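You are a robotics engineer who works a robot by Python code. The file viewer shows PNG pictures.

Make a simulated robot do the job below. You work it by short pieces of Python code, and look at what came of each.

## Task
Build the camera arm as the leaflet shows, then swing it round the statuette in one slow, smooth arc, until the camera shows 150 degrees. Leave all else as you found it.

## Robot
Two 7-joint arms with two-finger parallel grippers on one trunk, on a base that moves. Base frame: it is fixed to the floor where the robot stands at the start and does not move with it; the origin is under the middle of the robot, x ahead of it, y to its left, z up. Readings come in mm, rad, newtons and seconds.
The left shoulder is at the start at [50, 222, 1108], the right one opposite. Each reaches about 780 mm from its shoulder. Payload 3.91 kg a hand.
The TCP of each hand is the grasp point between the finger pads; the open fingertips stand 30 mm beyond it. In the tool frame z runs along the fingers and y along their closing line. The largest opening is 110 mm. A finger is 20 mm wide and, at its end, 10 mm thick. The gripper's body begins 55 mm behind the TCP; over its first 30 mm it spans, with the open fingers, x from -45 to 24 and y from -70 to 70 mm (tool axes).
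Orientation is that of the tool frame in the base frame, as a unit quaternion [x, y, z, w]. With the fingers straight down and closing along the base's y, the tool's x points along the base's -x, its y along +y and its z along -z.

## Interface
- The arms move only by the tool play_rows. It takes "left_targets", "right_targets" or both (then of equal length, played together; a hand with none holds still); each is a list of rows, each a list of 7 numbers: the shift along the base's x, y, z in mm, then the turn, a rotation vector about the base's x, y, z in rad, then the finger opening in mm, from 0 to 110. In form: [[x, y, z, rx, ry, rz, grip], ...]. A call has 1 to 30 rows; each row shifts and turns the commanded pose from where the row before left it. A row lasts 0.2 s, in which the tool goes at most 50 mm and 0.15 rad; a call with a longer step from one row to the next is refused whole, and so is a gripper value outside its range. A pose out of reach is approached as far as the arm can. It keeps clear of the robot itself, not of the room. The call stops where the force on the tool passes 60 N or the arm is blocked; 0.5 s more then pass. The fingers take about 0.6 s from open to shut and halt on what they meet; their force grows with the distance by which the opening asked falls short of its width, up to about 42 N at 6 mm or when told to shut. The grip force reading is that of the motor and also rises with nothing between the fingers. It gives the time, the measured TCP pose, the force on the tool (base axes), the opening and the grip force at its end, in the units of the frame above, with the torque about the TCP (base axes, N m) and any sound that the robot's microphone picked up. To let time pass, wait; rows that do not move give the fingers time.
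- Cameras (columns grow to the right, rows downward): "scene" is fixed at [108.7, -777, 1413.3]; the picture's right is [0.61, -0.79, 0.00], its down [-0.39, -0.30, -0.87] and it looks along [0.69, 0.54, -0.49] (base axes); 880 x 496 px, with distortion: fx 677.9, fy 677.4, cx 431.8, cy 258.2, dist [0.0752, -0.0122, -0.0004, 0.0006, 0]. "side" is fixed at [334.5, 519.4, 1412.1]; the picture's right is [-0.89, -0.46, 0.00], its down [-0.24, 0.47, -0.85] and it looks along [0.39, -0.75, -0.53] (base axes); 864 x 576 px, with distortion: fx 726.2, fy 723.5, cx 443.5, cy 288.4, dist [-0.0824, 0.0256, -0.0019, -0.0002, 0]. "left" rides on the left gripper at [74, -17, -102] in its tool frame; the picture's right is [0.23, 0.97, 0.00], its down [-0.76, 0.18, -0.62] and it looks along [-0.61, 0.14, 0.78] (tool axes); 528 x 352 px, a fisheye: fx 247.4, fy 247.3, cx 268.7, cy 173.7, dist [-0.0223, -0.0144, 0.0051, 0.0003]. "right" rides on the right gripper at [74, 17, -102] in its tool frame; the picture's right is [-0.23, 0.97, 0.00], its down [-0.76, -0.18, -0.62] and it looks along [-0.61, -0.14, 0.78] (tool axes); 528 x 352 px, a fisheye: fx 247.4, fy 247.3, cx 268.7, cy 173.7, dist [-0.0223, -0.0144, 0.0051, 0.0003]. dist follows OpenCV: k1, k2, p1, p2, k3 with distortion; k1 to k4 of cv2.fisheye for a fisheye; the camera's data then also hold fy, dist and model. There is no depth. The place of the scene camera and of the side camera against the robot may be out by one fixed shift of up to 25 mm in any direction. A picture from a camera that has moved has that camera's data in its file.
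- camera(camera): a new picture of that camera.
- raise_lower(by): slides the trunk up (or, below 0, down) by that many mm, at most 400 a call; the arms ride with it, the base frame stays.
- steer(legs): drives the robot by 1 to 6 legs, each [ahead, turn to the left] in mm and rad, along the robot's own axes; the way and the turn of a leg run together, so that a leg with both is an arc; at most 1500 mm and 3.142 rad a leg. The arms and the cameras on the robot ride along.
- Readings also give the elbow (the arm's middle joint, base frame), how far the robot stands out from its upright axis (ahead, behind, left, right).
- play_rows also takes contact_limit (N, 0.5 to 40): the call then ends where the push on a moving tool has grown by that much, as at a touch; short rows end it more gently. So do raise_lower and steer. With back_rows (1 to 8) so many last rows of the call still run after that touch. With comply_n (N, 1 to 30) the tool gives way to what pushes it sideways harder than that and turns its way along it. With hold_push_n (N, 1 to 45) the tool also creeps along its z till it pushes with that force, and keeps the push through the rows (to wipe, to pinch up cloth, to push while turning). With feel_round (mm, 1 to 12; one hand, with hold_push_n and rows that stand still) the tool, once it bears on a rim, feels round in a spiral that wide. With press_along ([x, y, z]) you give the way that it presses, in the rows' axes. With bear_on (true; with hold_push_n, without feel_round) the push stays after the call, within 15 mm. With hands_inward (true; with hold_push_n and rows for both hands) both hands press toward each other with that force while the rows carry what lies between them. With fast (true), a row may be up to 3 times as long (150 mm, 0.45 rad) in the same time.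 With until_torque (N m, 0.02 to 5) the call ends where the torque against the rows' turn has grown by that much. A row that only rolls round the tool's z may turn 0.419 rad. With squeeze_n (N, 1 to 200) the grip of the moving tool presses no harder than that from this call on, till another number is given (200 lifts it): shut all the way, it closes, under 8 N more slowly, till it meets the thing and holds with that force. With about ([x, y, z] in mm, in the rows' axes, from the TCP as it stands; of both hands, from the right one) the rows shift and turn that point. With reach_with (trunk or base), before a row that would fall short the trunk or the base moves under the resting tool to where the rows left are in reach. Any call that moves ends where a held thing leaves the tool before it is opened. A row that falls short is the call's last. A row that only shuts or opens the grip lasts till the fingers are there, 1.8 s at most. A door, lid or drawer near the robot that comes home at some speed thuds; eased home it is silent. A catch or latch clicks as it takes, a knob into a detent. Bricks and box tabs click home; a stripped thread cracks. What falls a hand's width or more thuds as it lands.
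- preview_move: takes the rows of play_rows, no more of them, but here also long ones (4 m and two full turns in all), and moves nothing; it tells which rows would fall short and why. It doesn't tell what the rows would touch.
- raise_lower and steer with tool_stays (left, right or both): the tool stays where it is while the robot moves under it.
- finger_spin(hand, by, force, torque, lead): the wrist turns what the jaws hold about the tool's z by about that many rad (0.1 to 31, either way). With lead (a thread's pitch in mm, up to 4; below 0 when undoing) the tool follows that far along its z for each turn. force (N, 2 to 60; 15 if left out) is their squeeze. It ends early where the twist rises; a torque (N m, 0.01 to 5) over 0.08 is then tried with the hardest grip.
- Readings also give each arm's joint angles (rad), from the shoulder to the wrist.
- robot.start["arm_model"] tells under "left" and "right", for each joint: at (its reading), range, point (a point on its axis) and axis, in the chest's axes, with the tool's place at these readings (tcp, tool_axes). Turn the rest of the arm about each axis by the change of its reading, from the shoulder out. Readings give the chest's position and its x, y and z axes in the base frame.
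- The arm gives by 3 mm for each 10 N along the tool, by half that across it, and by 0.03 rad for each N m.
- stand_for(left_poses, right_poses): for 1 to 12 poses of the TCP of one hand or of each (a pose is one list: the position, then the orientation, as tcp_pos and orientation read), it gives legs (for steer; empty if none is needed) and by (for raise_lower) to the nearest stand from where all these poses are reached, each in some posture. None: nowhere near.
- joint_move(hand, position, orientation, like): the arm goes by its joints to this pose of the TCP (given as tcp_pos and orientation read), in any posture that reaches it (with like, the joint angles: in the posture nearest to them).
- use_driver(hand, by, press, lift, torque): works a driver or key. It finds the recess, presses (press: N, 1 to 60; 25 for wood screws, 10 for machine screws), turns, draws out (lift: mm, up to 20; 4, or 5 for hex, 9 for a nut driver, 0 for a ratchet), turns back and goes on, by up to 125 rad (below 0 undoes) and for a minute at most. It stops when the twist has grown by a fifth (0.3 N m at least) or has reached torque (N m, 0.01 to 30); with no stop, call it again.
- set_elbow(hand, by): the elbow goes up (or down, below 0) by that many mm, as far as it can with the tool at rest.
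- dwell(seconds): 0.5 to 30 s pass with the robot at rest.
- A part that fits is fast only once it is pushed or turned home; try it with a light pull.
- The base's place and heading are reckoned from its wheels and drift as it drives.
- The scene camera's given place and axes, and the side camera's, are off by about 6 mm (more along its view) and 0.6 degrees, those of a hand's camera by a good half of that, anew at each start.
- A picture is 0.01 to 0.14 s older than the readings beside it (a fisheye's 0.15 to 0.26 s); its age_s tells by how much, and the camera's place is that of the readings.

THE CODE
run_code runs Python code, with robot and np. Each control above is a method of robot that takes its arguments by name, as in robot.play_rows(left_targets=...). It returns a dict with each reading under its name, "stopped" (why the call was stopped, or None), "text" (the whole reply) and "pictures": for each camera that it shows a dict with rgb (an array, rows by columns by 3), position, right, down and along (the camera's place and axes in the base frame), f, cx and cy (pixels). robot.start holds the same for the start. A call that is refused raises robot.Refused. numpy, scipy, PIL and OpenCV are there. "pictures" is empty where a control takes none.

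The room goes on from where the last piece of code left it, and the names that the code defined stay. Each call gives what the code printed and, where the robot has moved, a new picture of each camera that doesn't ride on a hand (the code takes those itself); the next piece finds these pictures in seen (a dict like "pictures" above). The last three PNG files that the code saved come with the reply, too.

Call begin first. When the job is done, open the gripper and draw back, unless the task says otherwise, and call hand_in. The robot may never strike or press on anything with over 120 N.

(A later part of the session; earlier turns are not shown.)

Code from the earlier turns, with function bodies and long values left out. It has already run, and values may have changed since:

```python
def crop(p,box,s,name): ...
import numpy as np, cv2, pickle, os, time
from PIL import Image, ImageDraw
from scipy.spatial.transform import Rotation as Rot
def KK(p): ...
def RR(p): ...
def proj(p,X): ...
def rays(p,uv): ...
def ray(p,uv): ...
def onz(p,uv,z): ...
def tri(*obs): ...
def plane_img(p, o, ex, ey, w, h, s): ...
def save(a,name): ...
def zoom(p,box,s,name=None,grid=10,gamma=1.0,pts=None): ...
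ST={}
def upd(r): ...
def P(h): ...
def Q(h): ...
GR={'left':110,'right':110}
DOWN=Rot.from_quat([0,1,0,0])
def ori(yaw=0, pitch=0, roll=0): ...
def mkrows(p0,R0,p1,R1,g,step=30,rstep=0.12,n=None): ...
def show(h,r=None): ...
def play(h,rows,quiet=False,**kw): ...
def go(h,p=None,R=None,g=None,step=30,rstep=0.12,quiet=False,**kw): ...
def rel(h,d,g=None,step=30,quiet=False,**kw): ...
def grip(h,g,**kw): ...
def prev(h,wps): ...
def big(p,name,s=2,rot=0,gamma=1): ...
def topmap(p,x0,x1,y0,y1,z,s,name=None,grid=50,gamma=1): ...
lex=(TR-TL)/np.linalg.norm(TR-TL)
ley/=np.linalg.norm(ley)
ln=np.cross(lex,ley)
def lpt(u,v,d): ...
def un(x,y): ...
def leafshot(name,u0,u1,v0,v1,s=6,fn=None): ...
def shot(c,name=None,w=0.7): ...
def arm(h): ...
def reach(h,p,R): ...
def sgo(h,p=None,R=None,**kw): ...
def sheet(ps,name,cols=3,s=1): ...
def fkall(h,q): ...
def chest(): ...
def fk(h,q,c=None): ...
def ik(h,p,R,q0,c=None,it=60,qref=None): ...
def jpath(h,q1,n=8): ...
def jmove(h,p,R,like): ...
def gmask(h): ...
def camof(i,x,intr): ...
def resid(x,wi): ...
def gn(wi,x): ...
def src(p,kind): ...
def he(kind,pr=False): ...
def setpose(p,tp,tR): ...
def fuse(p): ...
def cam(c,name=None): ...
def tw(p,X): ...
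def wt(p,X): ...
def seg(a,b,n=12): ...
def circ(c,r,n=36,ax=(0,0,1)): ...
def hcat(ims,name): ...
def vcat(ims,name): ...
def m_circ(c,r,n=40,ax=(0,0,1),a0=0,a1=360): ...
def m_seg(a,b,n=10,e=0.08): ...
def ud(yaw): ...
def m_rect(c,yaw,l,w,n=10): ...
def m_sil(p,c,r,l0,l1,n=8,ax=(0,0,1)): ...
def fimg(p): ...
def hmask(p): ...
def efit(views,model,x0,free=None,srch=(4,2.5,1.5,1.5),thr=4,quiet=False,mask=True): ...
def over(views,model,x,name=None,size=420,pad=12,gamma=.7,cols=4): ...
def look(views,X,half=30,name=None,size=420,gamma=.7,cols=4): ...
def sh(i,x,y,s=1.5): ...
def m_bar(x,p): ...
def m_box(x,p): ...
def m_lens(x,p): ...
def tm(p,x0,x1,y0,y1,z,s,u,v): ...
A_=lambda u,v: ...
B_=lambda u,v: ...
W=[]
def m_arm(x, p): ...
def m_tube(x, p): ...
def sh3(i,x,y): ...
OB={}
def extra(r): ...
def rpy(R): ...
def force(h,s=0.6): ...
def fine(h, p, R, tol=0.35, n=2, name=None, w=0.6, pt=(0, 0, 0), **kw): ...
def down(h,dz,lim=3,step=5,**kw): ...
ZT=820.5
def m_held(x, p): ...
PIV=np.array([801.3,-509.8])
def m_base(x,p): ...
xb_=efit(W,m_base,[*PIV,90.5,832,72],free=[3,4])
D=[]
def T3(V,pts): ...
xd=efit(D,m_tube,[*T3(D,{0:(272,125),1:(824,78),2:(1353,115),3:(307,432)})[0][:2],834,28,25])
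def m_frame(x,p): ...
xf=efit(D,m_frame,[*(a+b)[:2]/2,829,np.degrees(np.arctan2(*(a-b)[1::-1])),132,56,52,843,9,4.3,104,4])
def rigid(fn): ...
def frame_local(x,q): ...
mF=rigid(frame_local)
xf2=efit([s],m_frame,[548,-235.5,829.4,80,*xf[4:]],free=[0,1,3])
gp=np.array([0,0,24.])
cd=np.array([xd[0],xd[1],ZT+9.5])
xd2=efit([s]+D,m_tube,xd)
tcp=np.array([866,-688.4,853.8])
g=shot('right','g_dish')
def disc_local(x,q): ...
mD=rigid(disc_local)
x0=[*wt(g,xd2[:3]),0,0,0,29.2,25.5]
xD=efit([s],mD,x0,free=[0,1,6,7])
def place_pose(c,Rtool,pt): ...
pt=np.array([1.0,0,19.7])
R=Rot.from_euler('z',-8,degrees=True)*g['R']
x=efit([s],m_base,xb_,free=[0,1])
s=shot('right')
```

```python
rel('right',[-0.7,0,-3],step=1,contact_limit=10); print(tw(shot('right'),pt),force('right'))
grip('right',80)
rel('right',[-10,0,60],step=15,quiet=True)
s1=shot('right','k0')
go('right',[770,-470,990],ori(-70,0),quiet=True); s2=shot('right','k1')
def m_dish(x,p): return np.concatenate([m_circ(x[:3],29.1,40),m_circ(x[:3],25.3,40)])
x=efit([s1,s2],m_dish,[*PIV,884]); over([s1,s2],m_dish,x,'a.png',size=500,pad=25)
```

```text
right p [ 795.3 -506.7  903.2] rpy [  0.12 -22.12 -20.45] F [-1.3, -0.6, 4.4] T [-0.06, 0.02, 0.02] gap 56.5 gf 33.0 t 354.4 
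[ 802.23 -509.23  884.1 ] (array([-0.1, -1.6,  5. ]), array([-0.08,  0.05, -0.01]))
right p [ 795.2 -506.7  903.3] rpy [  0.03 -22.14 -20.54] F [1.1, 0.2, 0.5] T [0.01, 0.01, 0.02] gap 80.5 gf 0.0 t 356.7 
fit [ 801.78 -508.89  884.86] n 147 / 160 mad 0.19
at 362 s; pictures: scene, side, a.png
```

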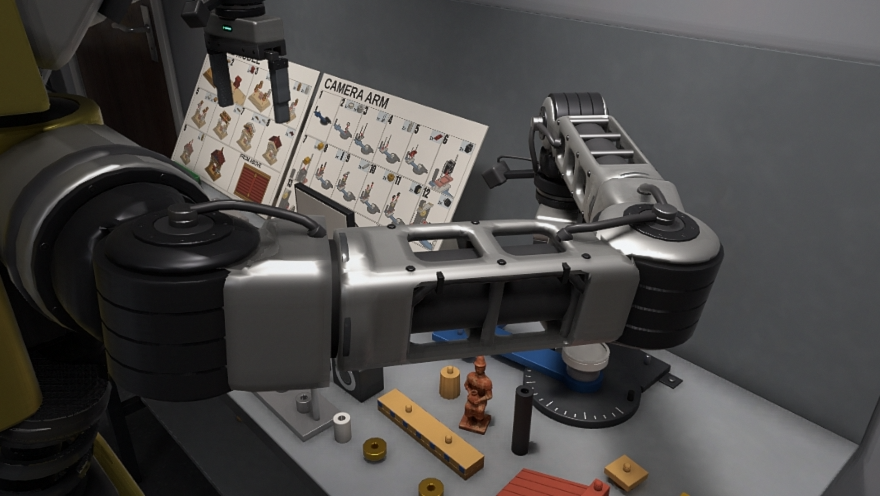

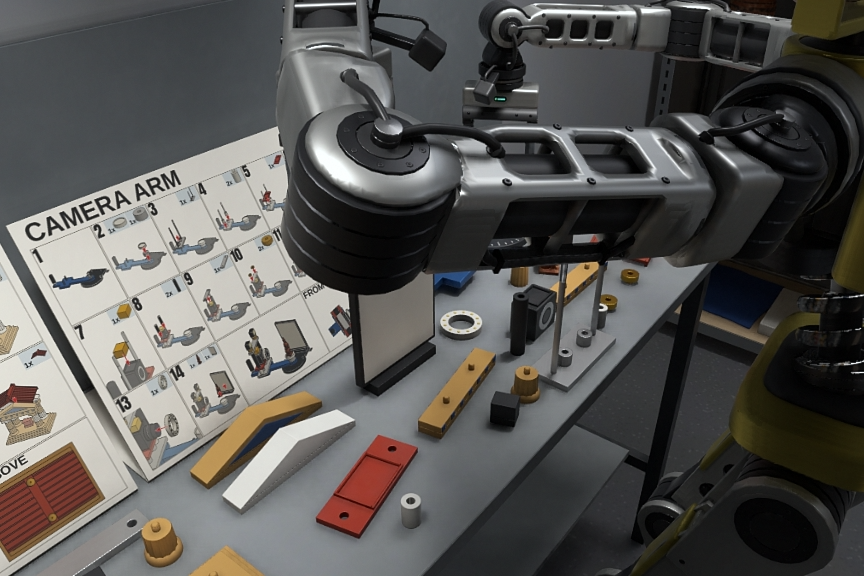

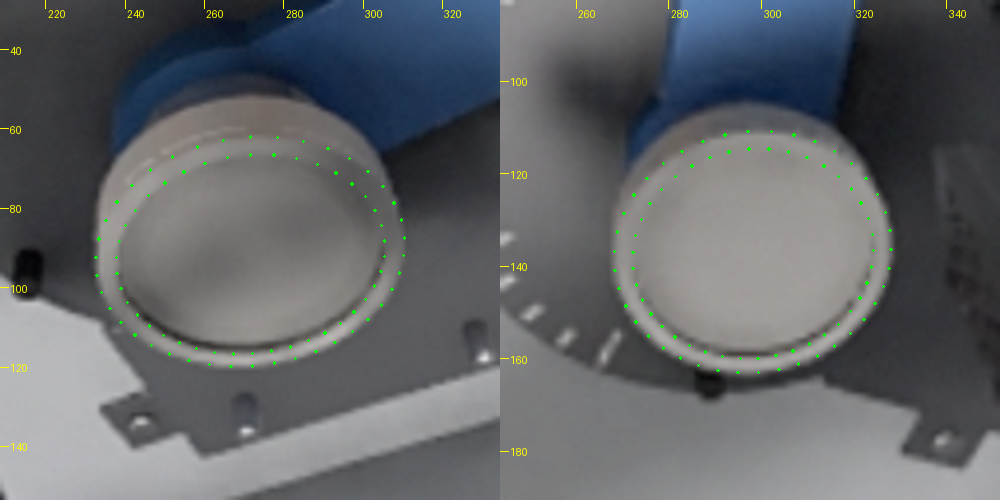

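```python
u,v=ud(xf2[3]); rB=xf2[:3]-u*52.1; R=ori(xf2[3]-90,0)
go('right',[700,-420,1055],ori(-40,0),g=30,quiet=True)
go('right',[rB[0],rB[1],1055],R,quiet=True)
s=shot('right'); xf3=efit([s],m_frame,xf2,free=[0,1,3]); u,v=ud(xf3[3]); rB=(xf3[:3]+xf2[:3])/2-u*52.1
s=fine('right',[rB[0],rB[1],1035],R,n=1)
down('right',80,lim=3,step=5)
grip('right',0,squeeze_n=200)
g=shot('right','g_frame'); print(g['T'])
rel('right',[0,0,15],step=3,contact_limit=15,quiet=True); rel('right',[0,0,115],step=15,quiet=True)
go('right',[600,-310,1085],ori(-89.5,0),step=15,rstep=0.08,quiet=True)
go('right',[747.6,-334.7,1085],ori(-89.5,0),step=15,quiet=True)
go('right',[747.6,-334.7,1040],ori(-89.5,0),step=15,quiet=True)
s=shot('right','h_frame2'); xF=efit([s],mF,[0,52,g['T'][2]-ZT,0,0,0],free=[0,1,3,4,5]); 
def m_armv(x,p):
    c=np.array([x[0],x[1],845.9]); u,v=ud(x[2]); o=[]
    for s in(1,-1): o.append(m_seg(c+u*60+v*s*19.85,c+u*130+v*s*19.85,14)); o.append(m_seg(c+u*212+v*s*19.85,c+u*250+v*s*19.85,8))
    o.append(m_circ([x[0],x[1],884.5],29.1,30)); return np.concatenate(o)
xa_=efit([s],m_armv,[*PIV,90.5]); 
hcat([over([s],mF,xF,size=600),over([s],m_armv,xa_,size=600)],'a.png')
```

```text
fit [ 549.97 -236.08  829.4    80.26  131.43   57.53   51.97  846.93    4.11    4.11  104.22    3.84] n 164 / 176 mad 0.46
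fine err [ 1.12 -1.23 -0.69] [-0.09 -0.05 -0.09]
right p [ 539.7 -285.3  956.2] rpy [ 0.22  0.13 -9.4 ] F [0.8, -0.4, -0.3] T [0.01, -0.01, -0.01] gap 29.8 gf 0.0 t 371.1 
right p [ 539.7 -285.   956.1] rpy [ 0.1   0.12 -9.4 ] F [-0.3, 1.3, 0.1] T [-0.06, 0.05, 0.02] gap 7.5 gf 42.4 t 371.7 
[ 540.14 -284.91  956.48]
fit [ -2.47  52.23 135.98  -0.16  -0.24   0.41] n 159 / 176 mad 0.25
fit [ 802.35 -508.47   90.78] n 52 / 74 mad 0.36
at 385 s; pictures: scene, side, a.png
```

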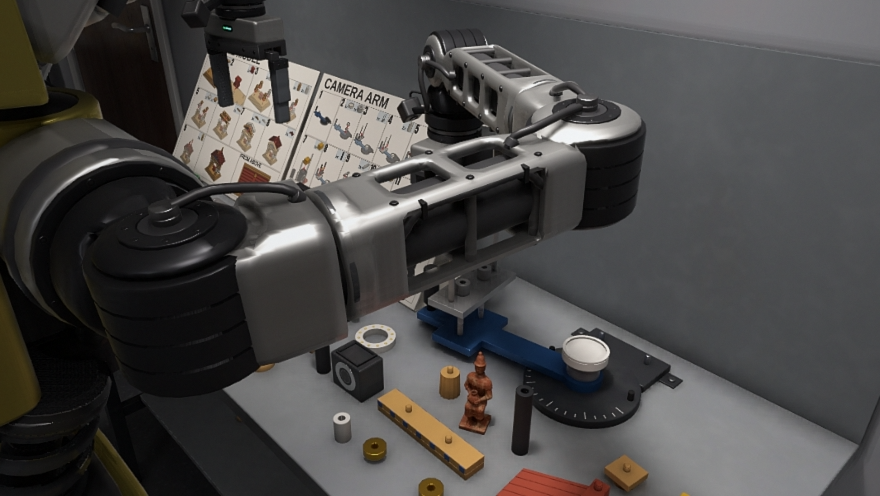

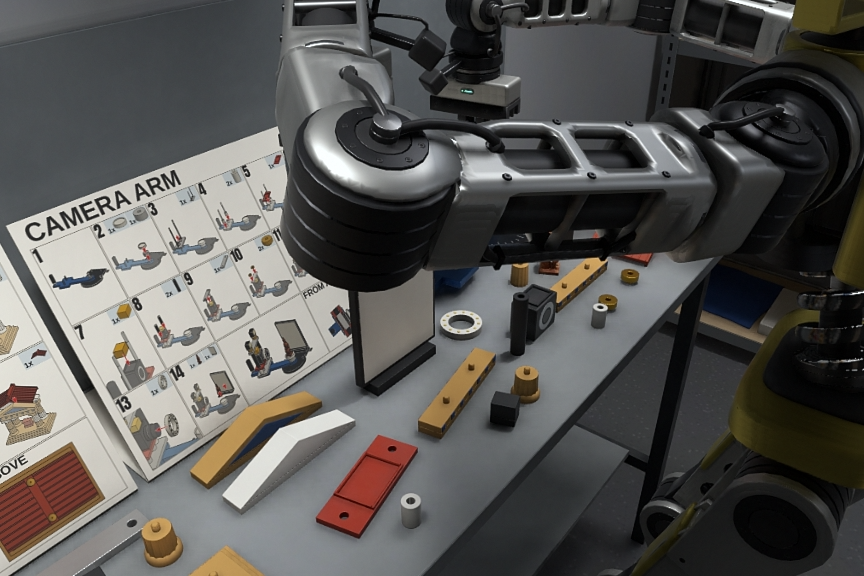

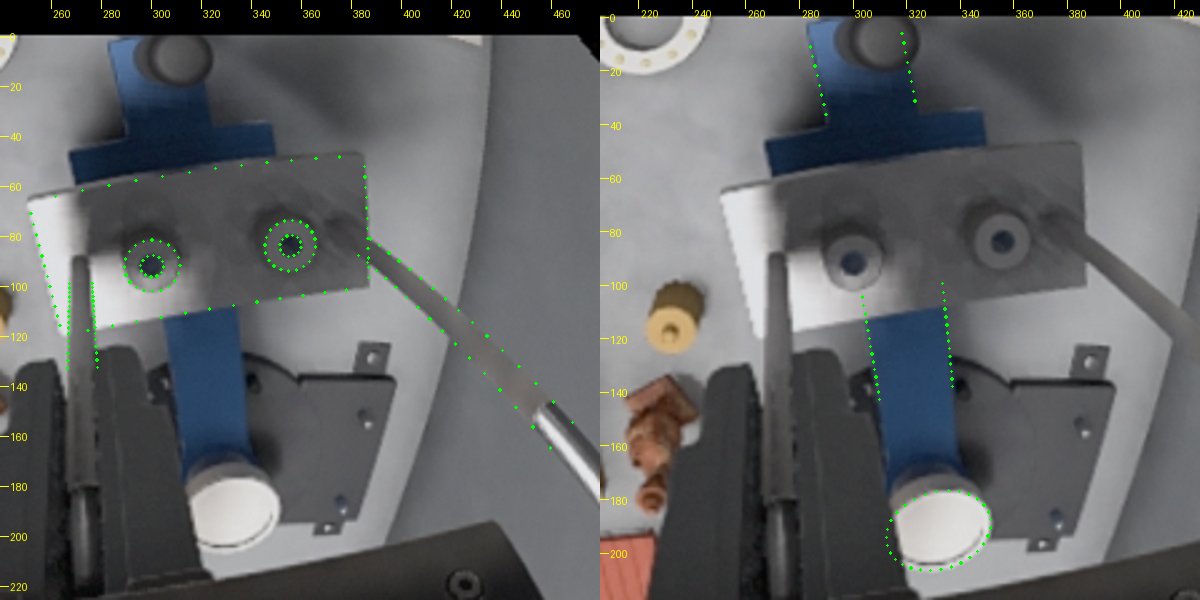

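```python
def m_cross(x,p):
    c=np.array([x[0],x[1],845.9]); u,v=ud(x[2]); o=[]
    for s in(1,-1):
        o.append(m_seg(c-u*115+v*s*19.85,c-u*60+v*s*19.85,10)); o.append(m_seg(c+u*34+v*s*19.85,c+u*(70 if s>0 else 50)+v*s*19.85,6))
        o.append(m_seg(c+u*32.3+v*s*20,c+u*32.3+v*s*49.2,8)); o.append(m_seg(c+u*32.3+v*s*49.2,c+u*22+v*s*49.2,3))
    return np.concatenate(o)
CC=np.array([*(PIV+175.4*ud(90.5)[0][:2])]); print(CC)
xc=efit([s],m_cross,[*CC,90.5],free=[0,1])
xc_=efit([W[0],W[1],W[3]],m_cross,[*CC,90.5],free=[0,1])
over([s],m_cross,xc,'a.png',size=600)
Rf=Rot.from_rotvec(np.radians(xF[3:6]))*DOWN
Rt=Rot.from_euler('z',-89.5,degrees=True)*Rf.inv(); print(rpy(Rt), tw(s,xF[:3]))
```

```text
[ 799.77 -334.41]
fit [ 800.09 -332.91   90.5 ] n 53 / 54 mad 0.32
fit [ 799.61 -334.18   90.5 ] n 142 / 162 mad 0.40
[ -0.16   0.24 -89.09] [ 800.81 -335.58  904.39]
at 385 s; pictures: a.png
```

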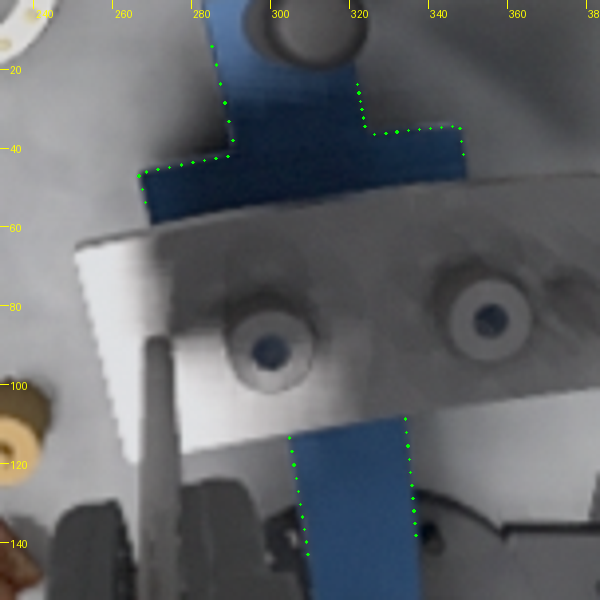

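```python
tgt=np.array([xc[0]+.15,xc[1]-.2,881]); 
play('right',mkrows(s['T'],s['R'],tgt-Rt.apply(xF[:3]),Rt,0,step=5),quiet=True)
for k in range(2):
    s=shot('right'); xF=efit([s],mF,xF,free=[0,1,3,4,5],quiet=True); xc=efit([s],m_cross,[*CC,90.5],free=[0,1])
    e=xc[:2]+[.15,-.2]-tw(s,xF[:3])[:2]; print('err',e,xF,tw(s,xF[:3]),rpy(s['R']))
    if np.abs(e).max()<0.6: break
    rel('right',[*e,0],quiet=True)
down('right',12,lim=5,step=1)
s=shot('right'); z=tw(s,xF[:3]); print(z,force('right'))
if z[2]<872:
    down('right',30,lim=8,step=2); s=shot('right'); print(tw(s,xF[:3]),force('right'))
big(s,'a.png',1.5)
```

```text
fit [ 799.35 -333.24   90.5 ] n 50 / 54 mad 0.20
err [0.67 1.09] [ -2.5   52.24 135.98  -0.17  -0.26   0.39] [ 798.83 -334.53  880.32] [ -0.09   0.14 -89.23]
fit [ 799.9  -333.47   90.5 ] n 49 / 54 mad 0.37
err [-0.64  0.26] [ -2.48  52.24 135.98  -0.17  -0.25   0.41] [ 800.69 -333.93  879.55] [ -0.08   0.12 -89.25]
right p [ 749.3 -331.4 1003.3] rpy [ -0.16  -0.16 -89.35] F [0.1, -0.4, -2.5] T [-0.17, 0.16, -0.01] gap 7.6 gf 42.7 t 391.2 
[ 800.38 -333.8   867.37] (array([ 0. , -1.7, -3.3]), array([-0.16,  0.18, -0.02]))
   >> stopped in row 14 (right hand): the force on the tool changed by as much as was asked; the commanded pose now lies on the row's line, as far along as the tool got
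right p [ 747.7 -330.7  982.3] rpy [ -0.08  -0.08 -89.19] F [-1.0, -2.1, -2.3] T [-0.09, 0.15, 0.01] gap 7.6 gf 42.4 t 395.9 STOP stopped in row 14 (right hand): the force on the tool changed by as much as was asked; the commanded pose now lies on the row's line, as far along as the tool got
[ 800.11 -333.78  846.21] (array([-1.4, -2.1, -3.5]), array([-0.08,  0.22, -0.01]))
at 397 s; pictures: scene, side, a.png
```

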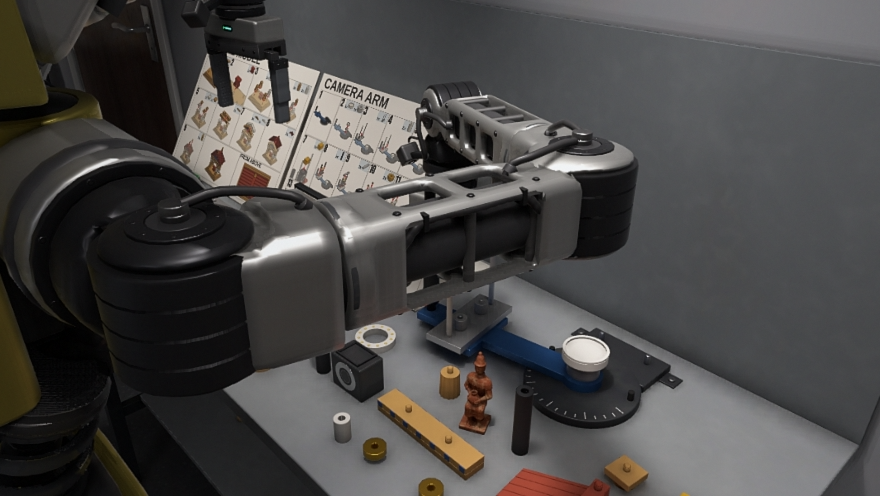

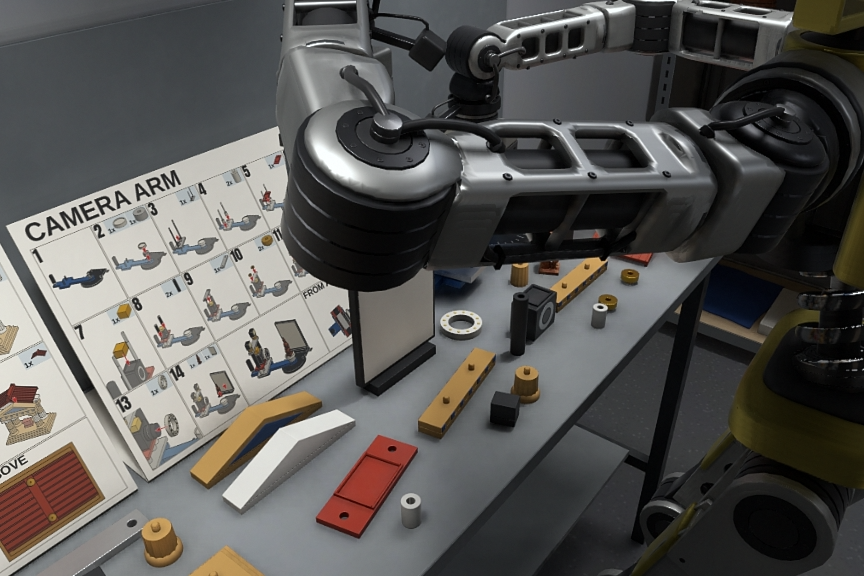

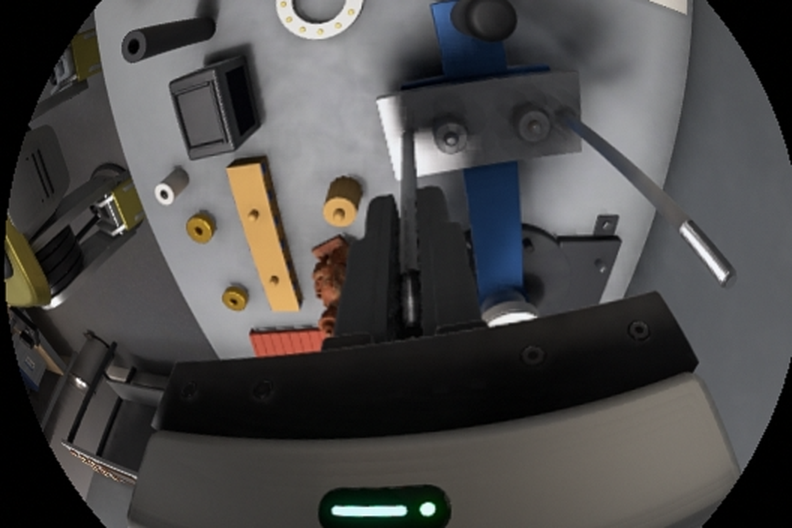

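```python
down('right',5,lim=15,step=1); s=shot('right'); print(tw(s,xF[:3]),force('right'))
rel('right',[0,0,2],quiet=True)
grip('right',40)
rel('right',[0,0,90],step=15,quiet=True)
K=[shot('right','k2')]
for i,(p,R) in enumerate([([780,-380,1075],ori(-30,10)),([760,-390,1065],ori(15,40)),([820,-410,1060],ori(60,40,70))]):
    if sgo('right',p,R,g=110,quiet=True) is None: continue
    K.append(shot('right',f'k{3+i}')); arm('right')
def m_rods(x,p):
    u,v=ud(x[2]); c=np.array([x[0],x[1],0]); o=[m_rect([x[0],x[1],x[3]],x[2],131.5,57.5,12)]
    for s in(1,-1): o+=[m_sil(p,c+u*s*x[4]/2,3.95,880,1012,20),m_circ(c+u*s*x[4]/2+[0,0,x[5]],x[6],16)]
    return np.concatenate(o)
xr=efit(K,m_rods,[800,-333.8,0.5,855,104.2,1021,3])
over(K,m_rods,xr,'a.png',size=500,cols=2)
```

```text
right p [ 747.7 -330.7  982.2] rpy [ -0.08  -0.08 -89.19] F [-4.3, -3.0, 6.8] T [-0.16, 0.22, -0.02] gap 7.6 gf 42.1 t 398.4 
[ 800.36 -333.46  846.02] (array([-3.9, -4. ,  6.5]), array([-0.17,  0.21,  0.02]))
right p [ 748.  -330.4  982.3] rpy [ -0.08   0.08 -89.27] F [-0.1, -0.4, 0.3] T [0.0, 0.01, 0.0] gap 39.5 gf 0.2 t 401.2 
right q [1.719, 0.333, -1.548, 1.463, -1.614, 1.646, -1.66] elbow [572.5, -593.3, 1233.7] chest [292.8, -237.6, 1192.6] base [295.0, -241.6, -0.166]
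right q [1.651, 0.707, -1.597, 2.044, -2.086, 1.161, -2.108] elbow [510.2, -681.5, 1211.8] chest [292.8, -237.6, 1192.6] base [295.0, -241.6, -0.166]
right q [1.477, 0.668, -1.384, 1.494, -1.368, 1.054, -2.375] elbow [518.2, -674.7, 1174.0] chest [292.8, -237.5, 1192.6] base [295.0, -241.6, -0.166]
fit [ 799.6  -333.29   -0.05  856.45  104.   1022.22    3.67] n 431 / 640 mad 0.30
at 412 s; pictures: scene, side, a.png
```

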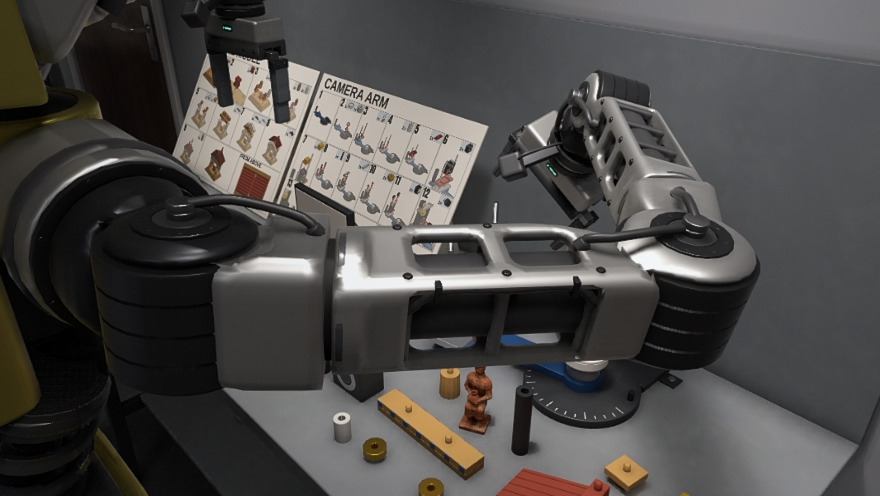

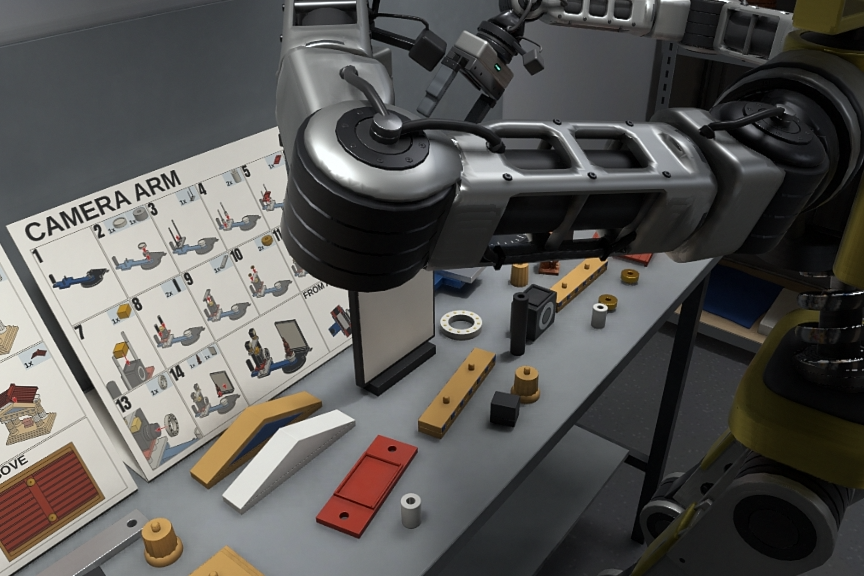

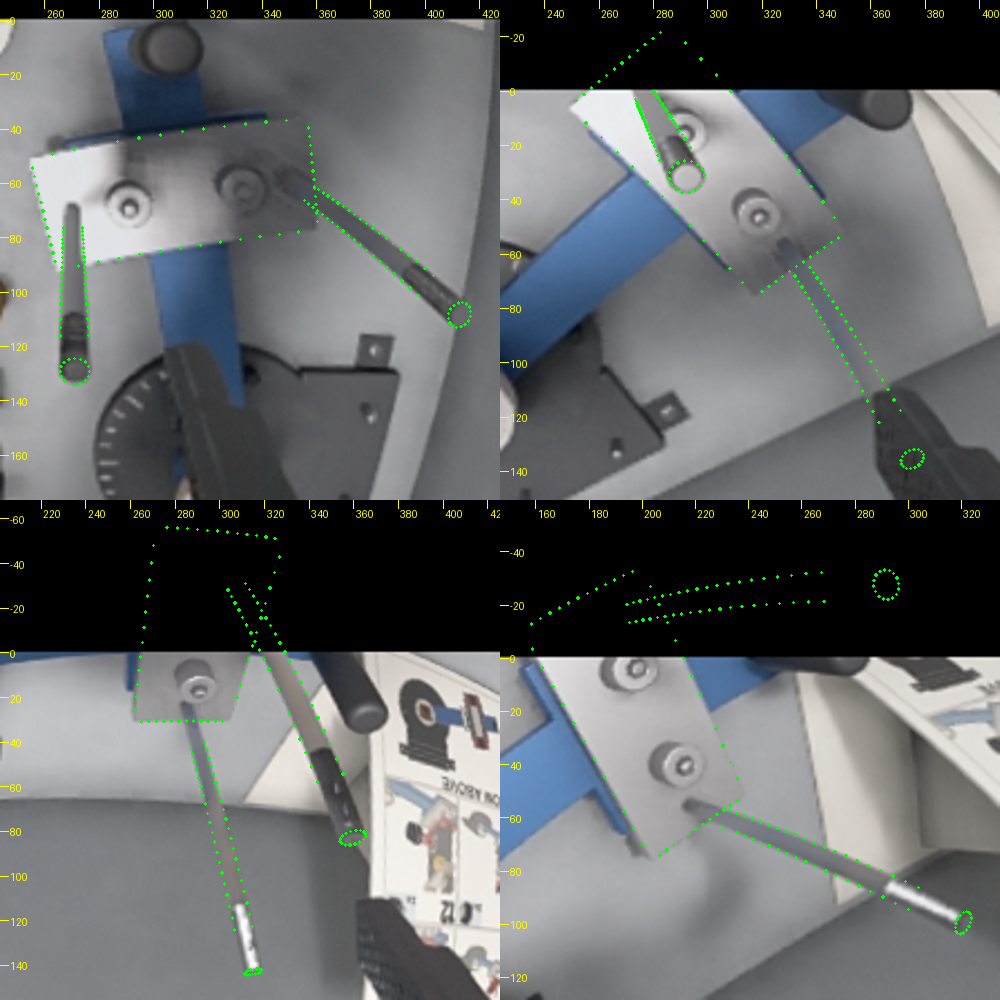

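```python
go('right',[780,-430,1100],ori(0,10),quiet=True)
go('right',[640,-400,1080],ori(0,0),g=50,quiet=True)
ok=sgo('left',[660,-150,1200],ori(-75,50),quiet=True)
arm('left')
sl=shot('left','handview'); sr_=cam('right')
a=plane_img(sl,tw(sr_,[140,0,-280]),sr_['R'].apply([-1,0,0]),sr_['R'].apply([0,0,1]),230,320,3)
im=Image.fromarray((255*(a/255.)**.55).astype(np.uint8)); d=ImageDraw.Draw(im)
for x in range(-80,140,20):
    d.text(((140-x)*3,2),str(x),fill=(255,255,0))
    for z in range(-280,40,20): d.ellipse([(140-x)*3-1,(z+280)*3-1,(140-x)*3+1,(z+280)*3+1],fill=(0,255,0))
for z in range(-260,40,20): d.text((2,(z+280)*3-5),str(z),fill=(255,255,0))
im.save('a.png'); print(wt(sr_,sl['position']))
```

```text
left q [0.948, 0.745, -0.145, 2.29, -1.435, 1.714, -3.018] elbow [602.1, 139.3, 1076.3] chest [292.1, -238.7, 1187.1] base [295.0, -241.6, -0.166]
[  27.31  365.75 -130.24]
at 419 s; pictures: scene, side, a.png
```

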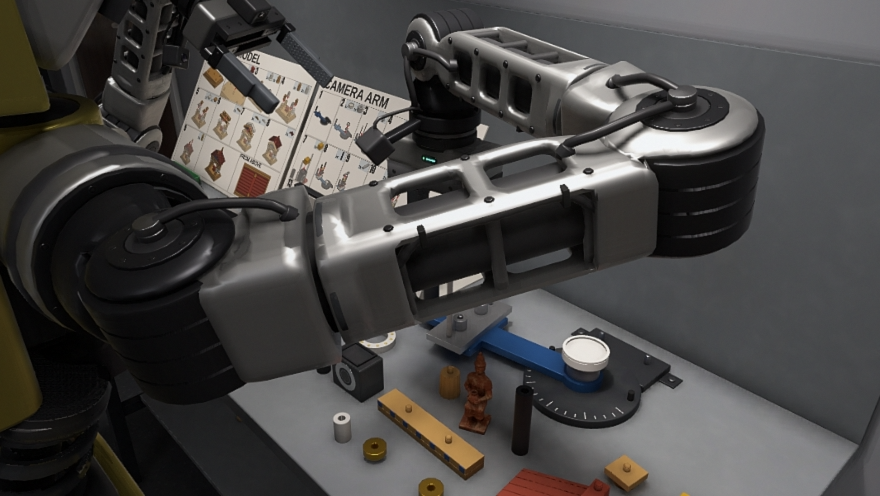

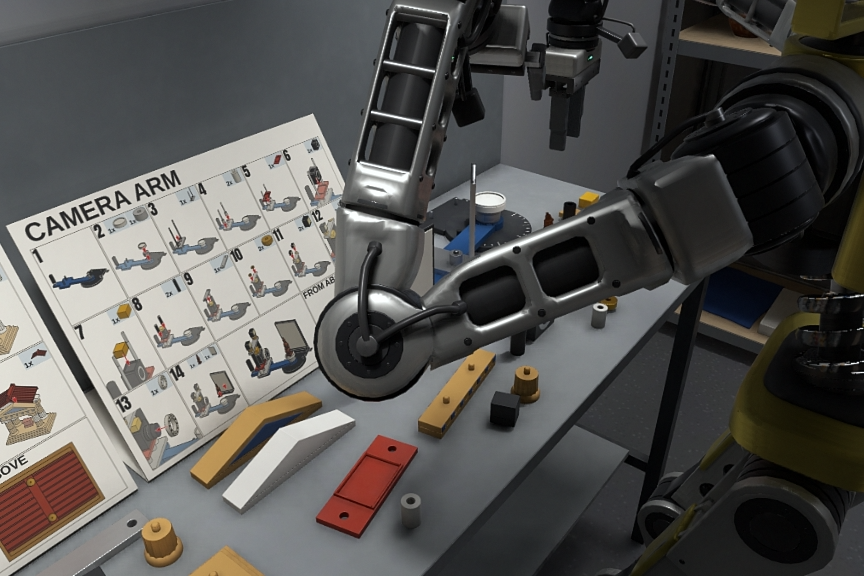

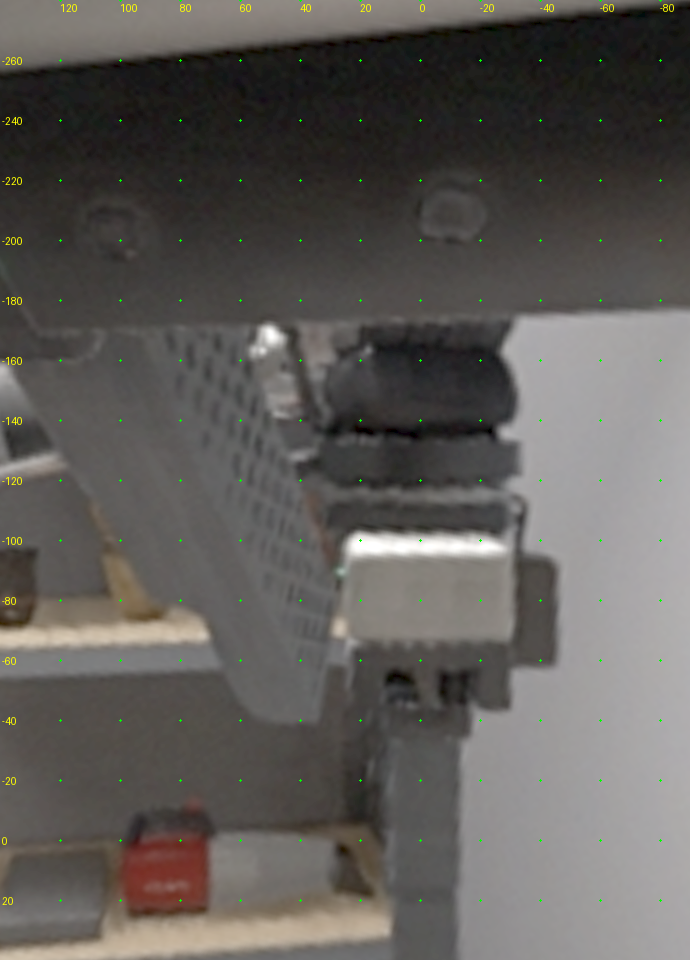

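```python
go('right',[690,-420,1070],ori(0,0),quiet=True)
sl=shot('left','handview2'); sr_=cam('right')
a=plane_img(sl,tw(sr_,[140,15,-240]),sr_['R'].apply([-1,0,0]),sr_['R'].apply([0,0,1]),230,240,3)
im=Image.fromarray((255*(a/255.)**.55).astype(np.uint8)); d=ImageDraw.Draw(im)
for x in range(-80,140,20):
    d.text(((140-x)*3,2),str(x),fill=(255,255,0))
    for z in range(-240,0,20): d.ellipse([(140-x)*3-1,(z+240)*3-1,(140-x)*3+1,(z+240)*3+1],fill=(0,255,0))
for z in range(-220,0,20): d.text((2,(z+240)*3-5),str(z),fill=(255,255,0))
im.save('a.png')
go('left',[660,20,1130],ori(0,0),quiet=True); arm('left')
```

```text
left q [1.377, 1.312, -0.881, 2.168, -1.309, 2.009, -2.07] elbow [517.5, 238.8, 1194.3] chest [293.2, -238.4, 1199.0] base [295.0, -241.6, -0.166]
at 423 s; pictures: scene, side, a.png
```

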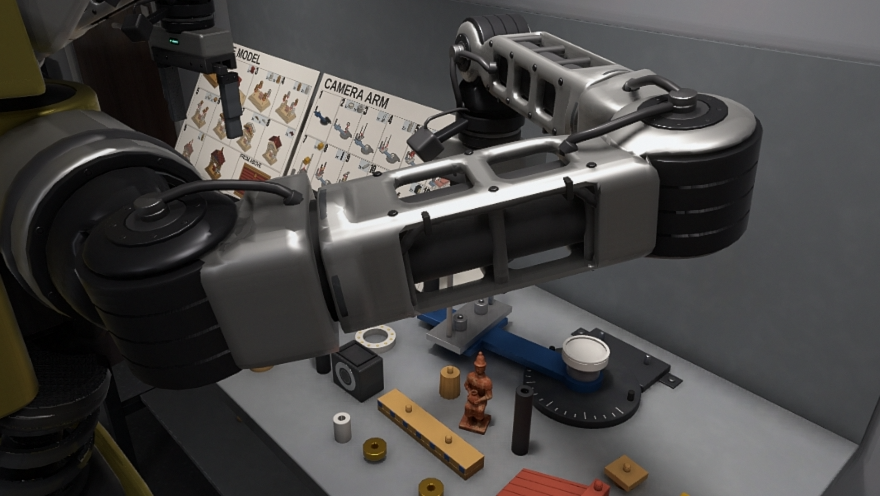

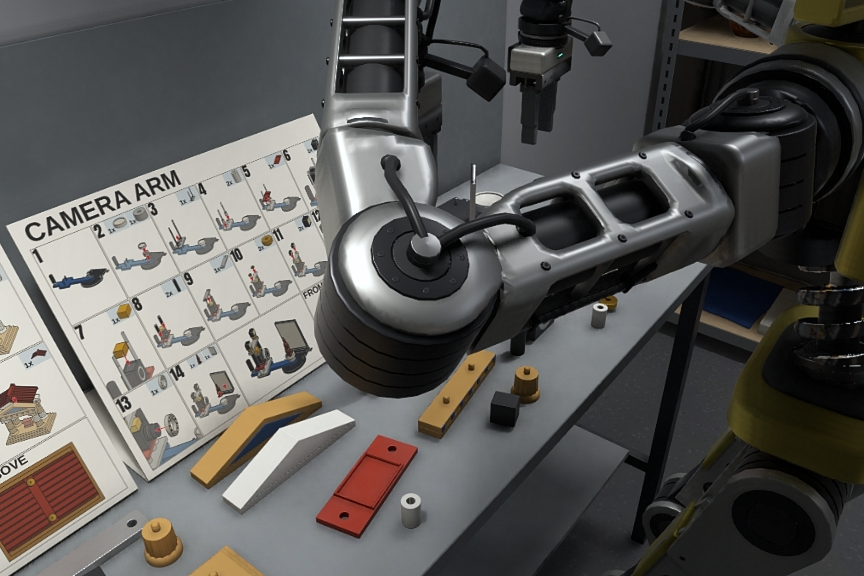

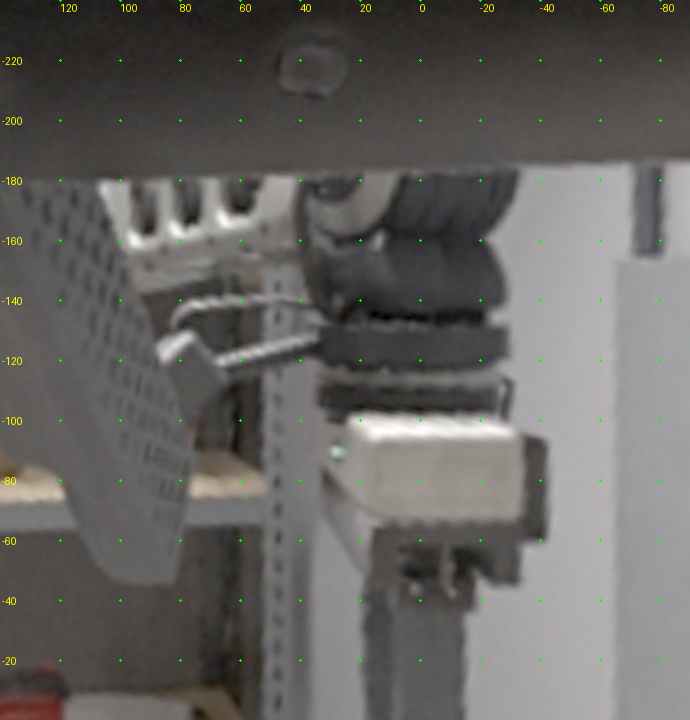

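```python
lib9=r'''
def _boxpts(x0,x1,y0,y1,z0,z1,d=6):
    g=[np.linspace(a,b,max(2,int(np.ceil(abs(b-a)/d))+1)) for a,b in((x0,x1),(y0,y1),(z0,z1))]
    G=np.stack(np.meshgrid(*g,indexing='ij'),-1); m=np.zeros(G.shape[:3],bool); m[[0,-1]]=1; m[:,[0,-1]]=1; m[:,:,[0,-1]]=1
    return G[m]
def handpts(h,gap):
    g=gap/2; o={}
    f=[]
    for s in(1,-1):
        f+=[_boxpts(-10,10,s*g,s*(g+11),0,30,4),_boxpts(-10,10,s*g,s*(g+18),-38,0,5),_boxpts(-14,14,s*g,s*min(g+20,72),-55,-38,6)]
    o['finger']=np.c_[np.concatenate(f),np.zeros(sum(map(len,f)))]
    b=np.concatenate([_boxpts(-25,25,-64,64,-100,-55),_boxpts(-45,-25,-30,30,-96,-58)]); o['body']=np.c_[b,np.zeros(len(b))]
    sy=1 if h=='right' else -1
    o['cam']=np.array([[81,sy*18.5,-113,20],[60,sy*13,-119,7],[48,sy*11,-123,7],[38,sy*9,-126,7]])
    o['wrist']=np.array([[0,0,z,35] for z in(-110,-130,-150)]+[[0,0,-190,58]])
    return o
OBS={}
def sdf(o,X):
    if o[0]=='cyl':
        _,x,y,r,zt=o; a=np.hypot(X[:,0]-x,X[:,1]-y)-r; b=X[:,2]-zt; return np.hypot(np.maximum(a,0),np.maximum(b,0))+np.minimum(np.maximum(a,b),0)
    if o[0]=='box':
        _,x,y,yaw,l,w,zt=o[:7]; zb=o[7] if len(o)>7 else 0; u,v=ud(yaw); d=X[:,:3]-[x,y,0]; q=np.c_[np.abs(d@u)-l/2,np.abs(d@v)-w/2,np.maximum(X[:,2]-zt,zb-X[:,2])]
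        return np.linalg.norm(np.maximum(q,0),axis=1)+np.minimum(q.max(1),0)
    if o[0]=='obox':
        _,c,A,hs=o; q=np.abs((X[:,:3]-c)@A.T)-hs; return np.linalg.norm(np.maximum(q,0),axis=1)+np.minimum(q.max(1),0)
def clear(h,wps,gap=None,held=None,ign=(),thr=8,p0=None,R0=None,links=True):
    gap=ST[h+'_finger_gap'] if gap is None else gap
    H=handpts(h,gap)
    if held is not None: H['held']=held
    p,R=(P(h),Q(h)) if p0 is None else (np.array(p0,float),R0); res={}; q=np.array(ST[h+'_joint angles'])
    for p1,R1 in wps:
        p1=np.array(p1,float); rv=(R1*R.inv()).as_rotvec(); n=int(max(1,np.linalg.norm(p1-p)/8,np.linalg.norm(rv)/0.06))
        for t in np.arange(1,n+1)/n:
            pp=p+(p1-p)*t; Rr=Rot.from_rotvec(rv*t)*R; Wd={k:np.c_[Rr.apply(v[:,:3])+pp,v[:,3]] for k,v in H.items()}
            if links:
                q,e,er=ik(h,pp,Rr,q,it=6); pts=fk(h,q)[2]
                Wd['forearm']=np.c_[seg(pts[3],pts[5],8),np.linspace(72,50,8)]
            for k,X in Wd.items():
                for nme,o in OBS.items():
                    if nme in ign or (k,nme) in ign: continue
                    d=(sdf(o,X)-X[:,3]).min()
                    if d<thr and d<res.get((k,nme),(1e9,))[0]: res[(k,nme)]=(round(float(d),1),pp.round().tolist())
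        p,R=p1,R1
    if res: print('  close:',res)
    return min([v[0] for v in res.values()],default=thr)
class Unsafe(Exception): pass
def path(h,wps,g=None,held=None,ign=(),m=3,step=25,rstep=0.1,**kw):
    g=GR[h] if g is None else g
    gap=max(g,ST[h+'_finger_gap']) if g>0 else None
    if clear(h,wps,gap,held,ign)<m: raise Unsafe('too close')
    p,R=P(h),Q(h); rows=[]; pr=[]
    for p1,R1 in wps:
        rows+=mkrows(p,R,p1,R1,g,step,rstep); pr+=mkrows(p,R,p1,R1,g,n=1); p,R=np.array(p1,float),R1
    t=robot.preview_move(**{h+'_targets':pr})['text']
    if 'every row is in reach' not in t: raise Unsafe(t)
    r=play(h,rows,quiet=True,**kw); print(h,'at',P(h),rpy(Q(h)),'elbow',ST[h+'_elbow'],'chest z',ST['chest position'][2]); return r
'''
open('lib9.py','w').write(lib9); exec(lib9)
o=np.array([4.5,-2,0])  # shift of the first stand's numbers into this stand
OBS.update({'table':('box',765,-45,-9.4,470,1440,820.5,790),'wall':('box',1045+50,0,-9.4,100,2500,1600),
 'leaflet':('obox',lpt(210,148,0)+o+ln*20,np.array([lex,ley,ln]),np.array([212,150,20])),
 'leaflet2':('obox',lpt(-220,148,0)+o+ln*20,np.array([lex,ley,ln]),np.array([212,150,20])),
 'screen':('box',742,-105,80.6,130,36,1008),'rodN':('cyl',747.6,-333.3,4,1022.5),'rodF':('cyl',851.6,-333.3,4,1022.5),
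 'frame':('box',799.6,-333.3,0,132,58,856.5),'bossN':('cyl',773.6,-333.3,10,877),'bossF':('cyl',825.6,-333.3,10,877),'arm':('box',800,-385,90,300,54,846),'handle':('cyl',799,-254,12,915),'dish':('cyl',801.5,-509.5,29.5,885),
 'statue':('cyl',668,-436,27,923),'column':('cyl',690,-379,14,860),'tube2':('cyl',658,-503,10,908),'tube1':('cyl',624,-217,10,908),'cambody':('box',631,-275,83,62,48,877),
 'beam':('box',609,-406,81,160,33,845),'beam2':('box',652,-103,92,160,33,845),'column2':('cyl',582,-138,19,865),'lamp1':('box',582,-92,8,30,26,850),'ring':('cyl',718,-228,31,830),
 'nut1':('cyl',547,-375.6,14,835),'nut2':('cyl',538.7,-463.4,14,835),'spacer1':('cyl',545,-326.3,10,851),'spacer2':('cyl',608,94,10,851),'red':('box',669,76,93.6,132,50,833),
 'roof':('box',573,-617,86.6,192,108,860),'cap':('box',689,-617,-15,34,34,845),'yellow':('box',682,-697,0,28,38,843),'gableW':('box',767,85,80,172,34,860),'gableO':('box',820,75,80,172,34,860),
 'shrine':('box',705,330,80,190,135,848),'column3':('cyl',795,243,19,868),'lamp2':('box',805,314,-17,30,25,850),'bar':('box',855,291,78.6,132,28,829),'lens':('cyl',827,405,19.5,871)})
S2=[]
for i,(p,R) in enumerate([([640,110,950],ori(0,0)),([650,100,940],ori(90,0)),([620,60,950],ori(150,0))]):
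    path('left',[(p,R)]); S2.append(shot('left',f's2_{i}'))
OB['spacer2']=efit(S2,m_tube,[608,94,850.7,10,4.3])
def m_red(x,p):
    c=x[:3]; u,v=ud(x[3]); return np.concatenate([m_rect(c,x[3],x[4],x[5],14),m_circ(c+u*x[6]/2,x[7],16),m_circ(c-u*x[6]/2,x[7],16)])
xred=efit(S2,m_red,[668,76,831,93.6,132,50,104,4.5])
vcat([over(S2,m_tube,OB['spacer2'],size=250),over(S2,m_red,xred,size=520)],'a.png')
```

```text
left at [641.  110.5 952.4] [-0.11  0.23 -0.  ] elbow [411.2, 268.9, 1219.1] chest z 1198.8
left at [649.7 100.2 938.2] [ 0.16  0.   90.  ] elbow [425.2, 265.2, 1206.3] chest z 1198.8
left at [620.8  61.  950. ] [ -0.24  -0.42 149.98] elbow [434.1, 265.2, 1202.8] chest z 1198.8
fit [605.13  94.25 850.43   7.22   7.05] n 150 / 192 mad 0.75
fit [665.63  76.53 828.02  93.77 131.79  49.91 104.     4.86] n 231 / 264 mad 0.22
at 434 s; pictures: scene, side, a.png
```

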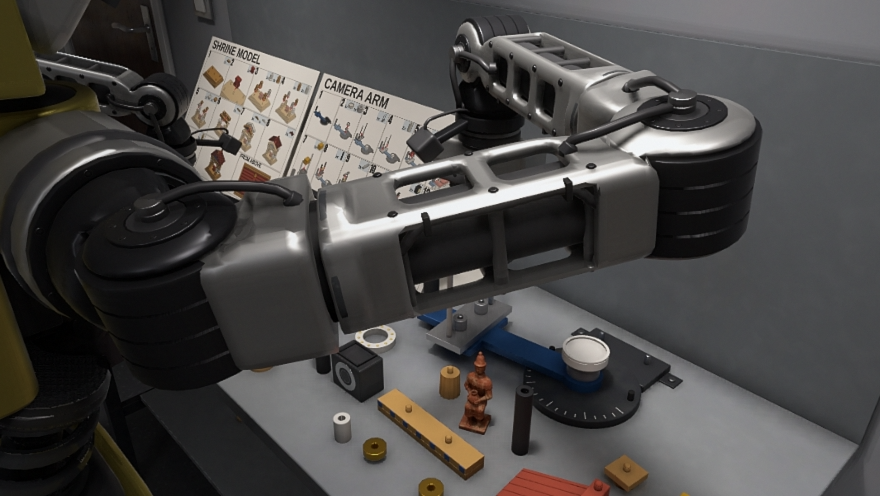

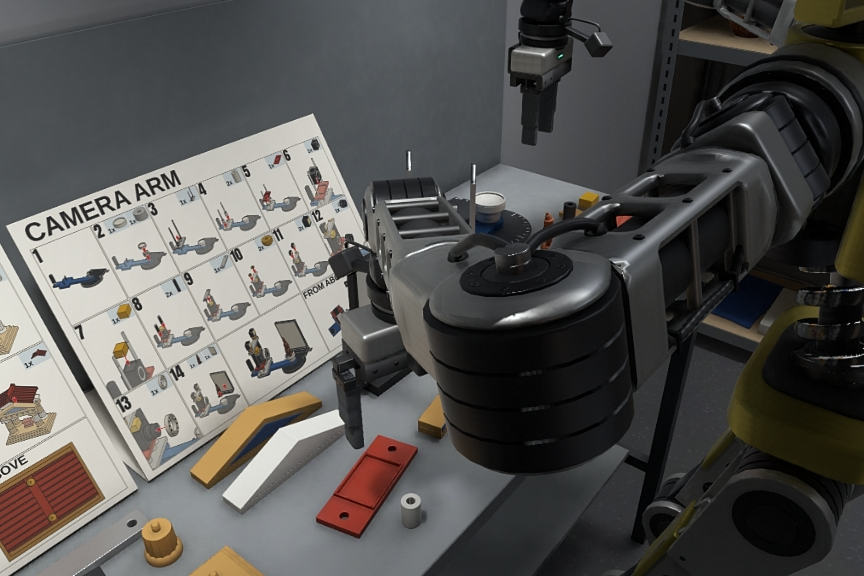

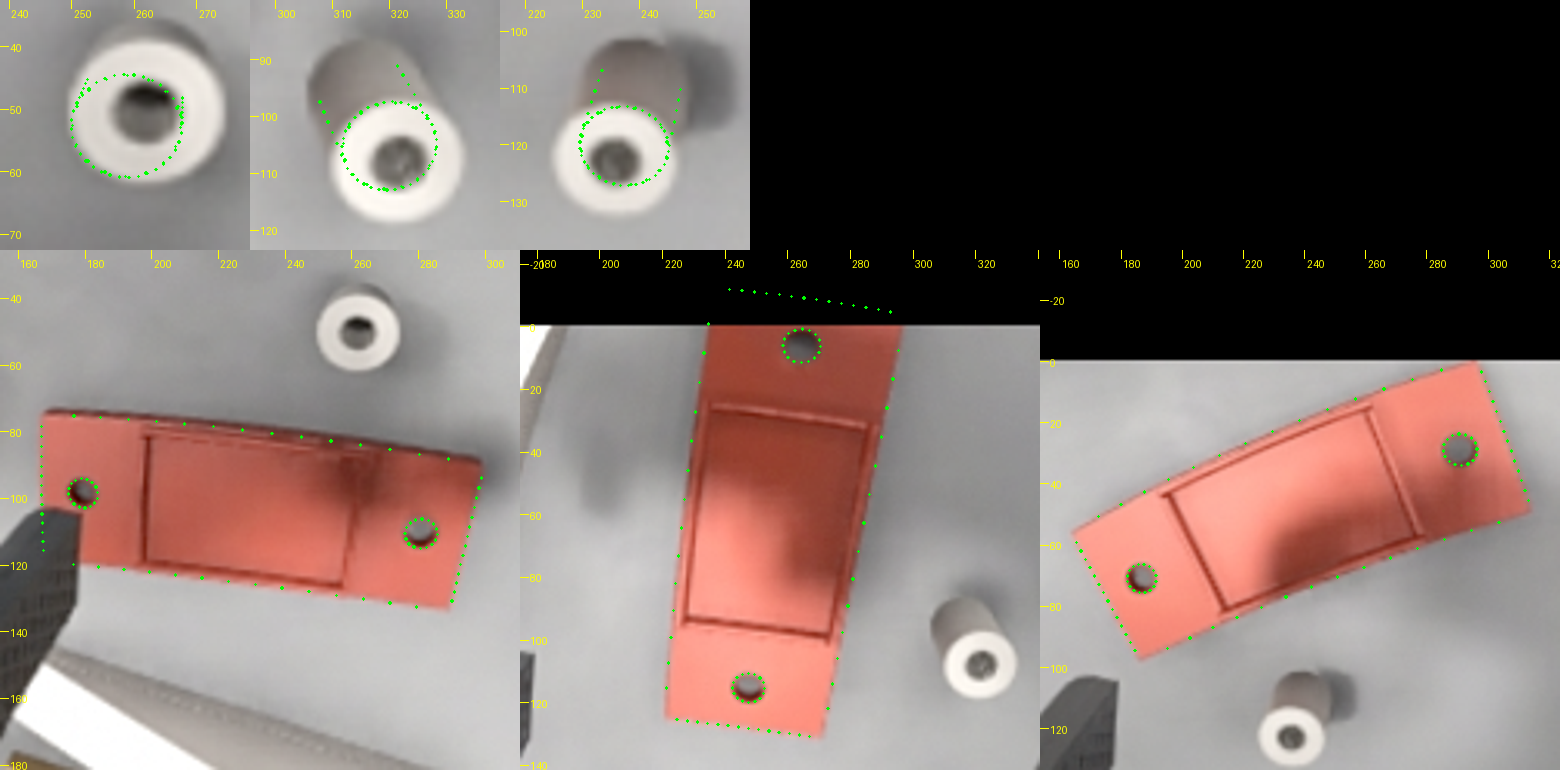

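```python
X,e=tri((S2[0],(261.5,50.5)),(S2[1],(321.5,108)),(S2[2],(235.7,122.7)))
OB['spacer2']=efit(S2,m_tube,[*X,10,4.3]); OBS['spacer2']=('cyl',*OB['spacer2'][:2],10,851)
path('left',[([620,110,1000],ori(0,0))])
c=OB['spacer1']; R=ori(75,55,180); gp=np.array([0,0,20.]); tcp=np.array([c[0],c[1],ZT+22])-R.apply(gp)
path('right',[([620,-430,1060],ori(-60,0)),([600,-420,1020],ori(-105,0)),(tcp+[0,0,120],R),(tcp+[0,0,45],R)],g=40)
arm('right')
s=fine('right',tcp+[0,0,40],R,n=1)
x=efit([s],m_tube,c,free=[0,1]); over([s],m_tube,x,'a.png',size=400)
```

```text
fit [602.81  96.51 850.1    9.92   4.31] n 188 / 192 mad 0.20
left at [ 621.   109.1 1001.3] [ 0.11 -0.11 -0.23] elbow [384.7, 266.5, 1246.5] chest z 1194.5
right at [ 542.5 -342.4  899.2] [   0.08   54.71 -105.06] elbow [396.9, -739.6, 1115.4] chest z 1186.4
right q [1.101, 1.098, -1.869, 2.335, -2.019, 0.293, -0.272] elbow [396.9, -739.6, 1115.4] chest [292.3, -237.0, 1186.4] base [295.0, -241.6, -0.166]
fine err [0.75 0.42 0.26] [-0.27  0.06 -0.32]
fit [ 544.67 -326.87  850.71    9.94    4.28] n 63 / 64 mad 0.24
at 449 s; pictures: scene, side, a.png
```

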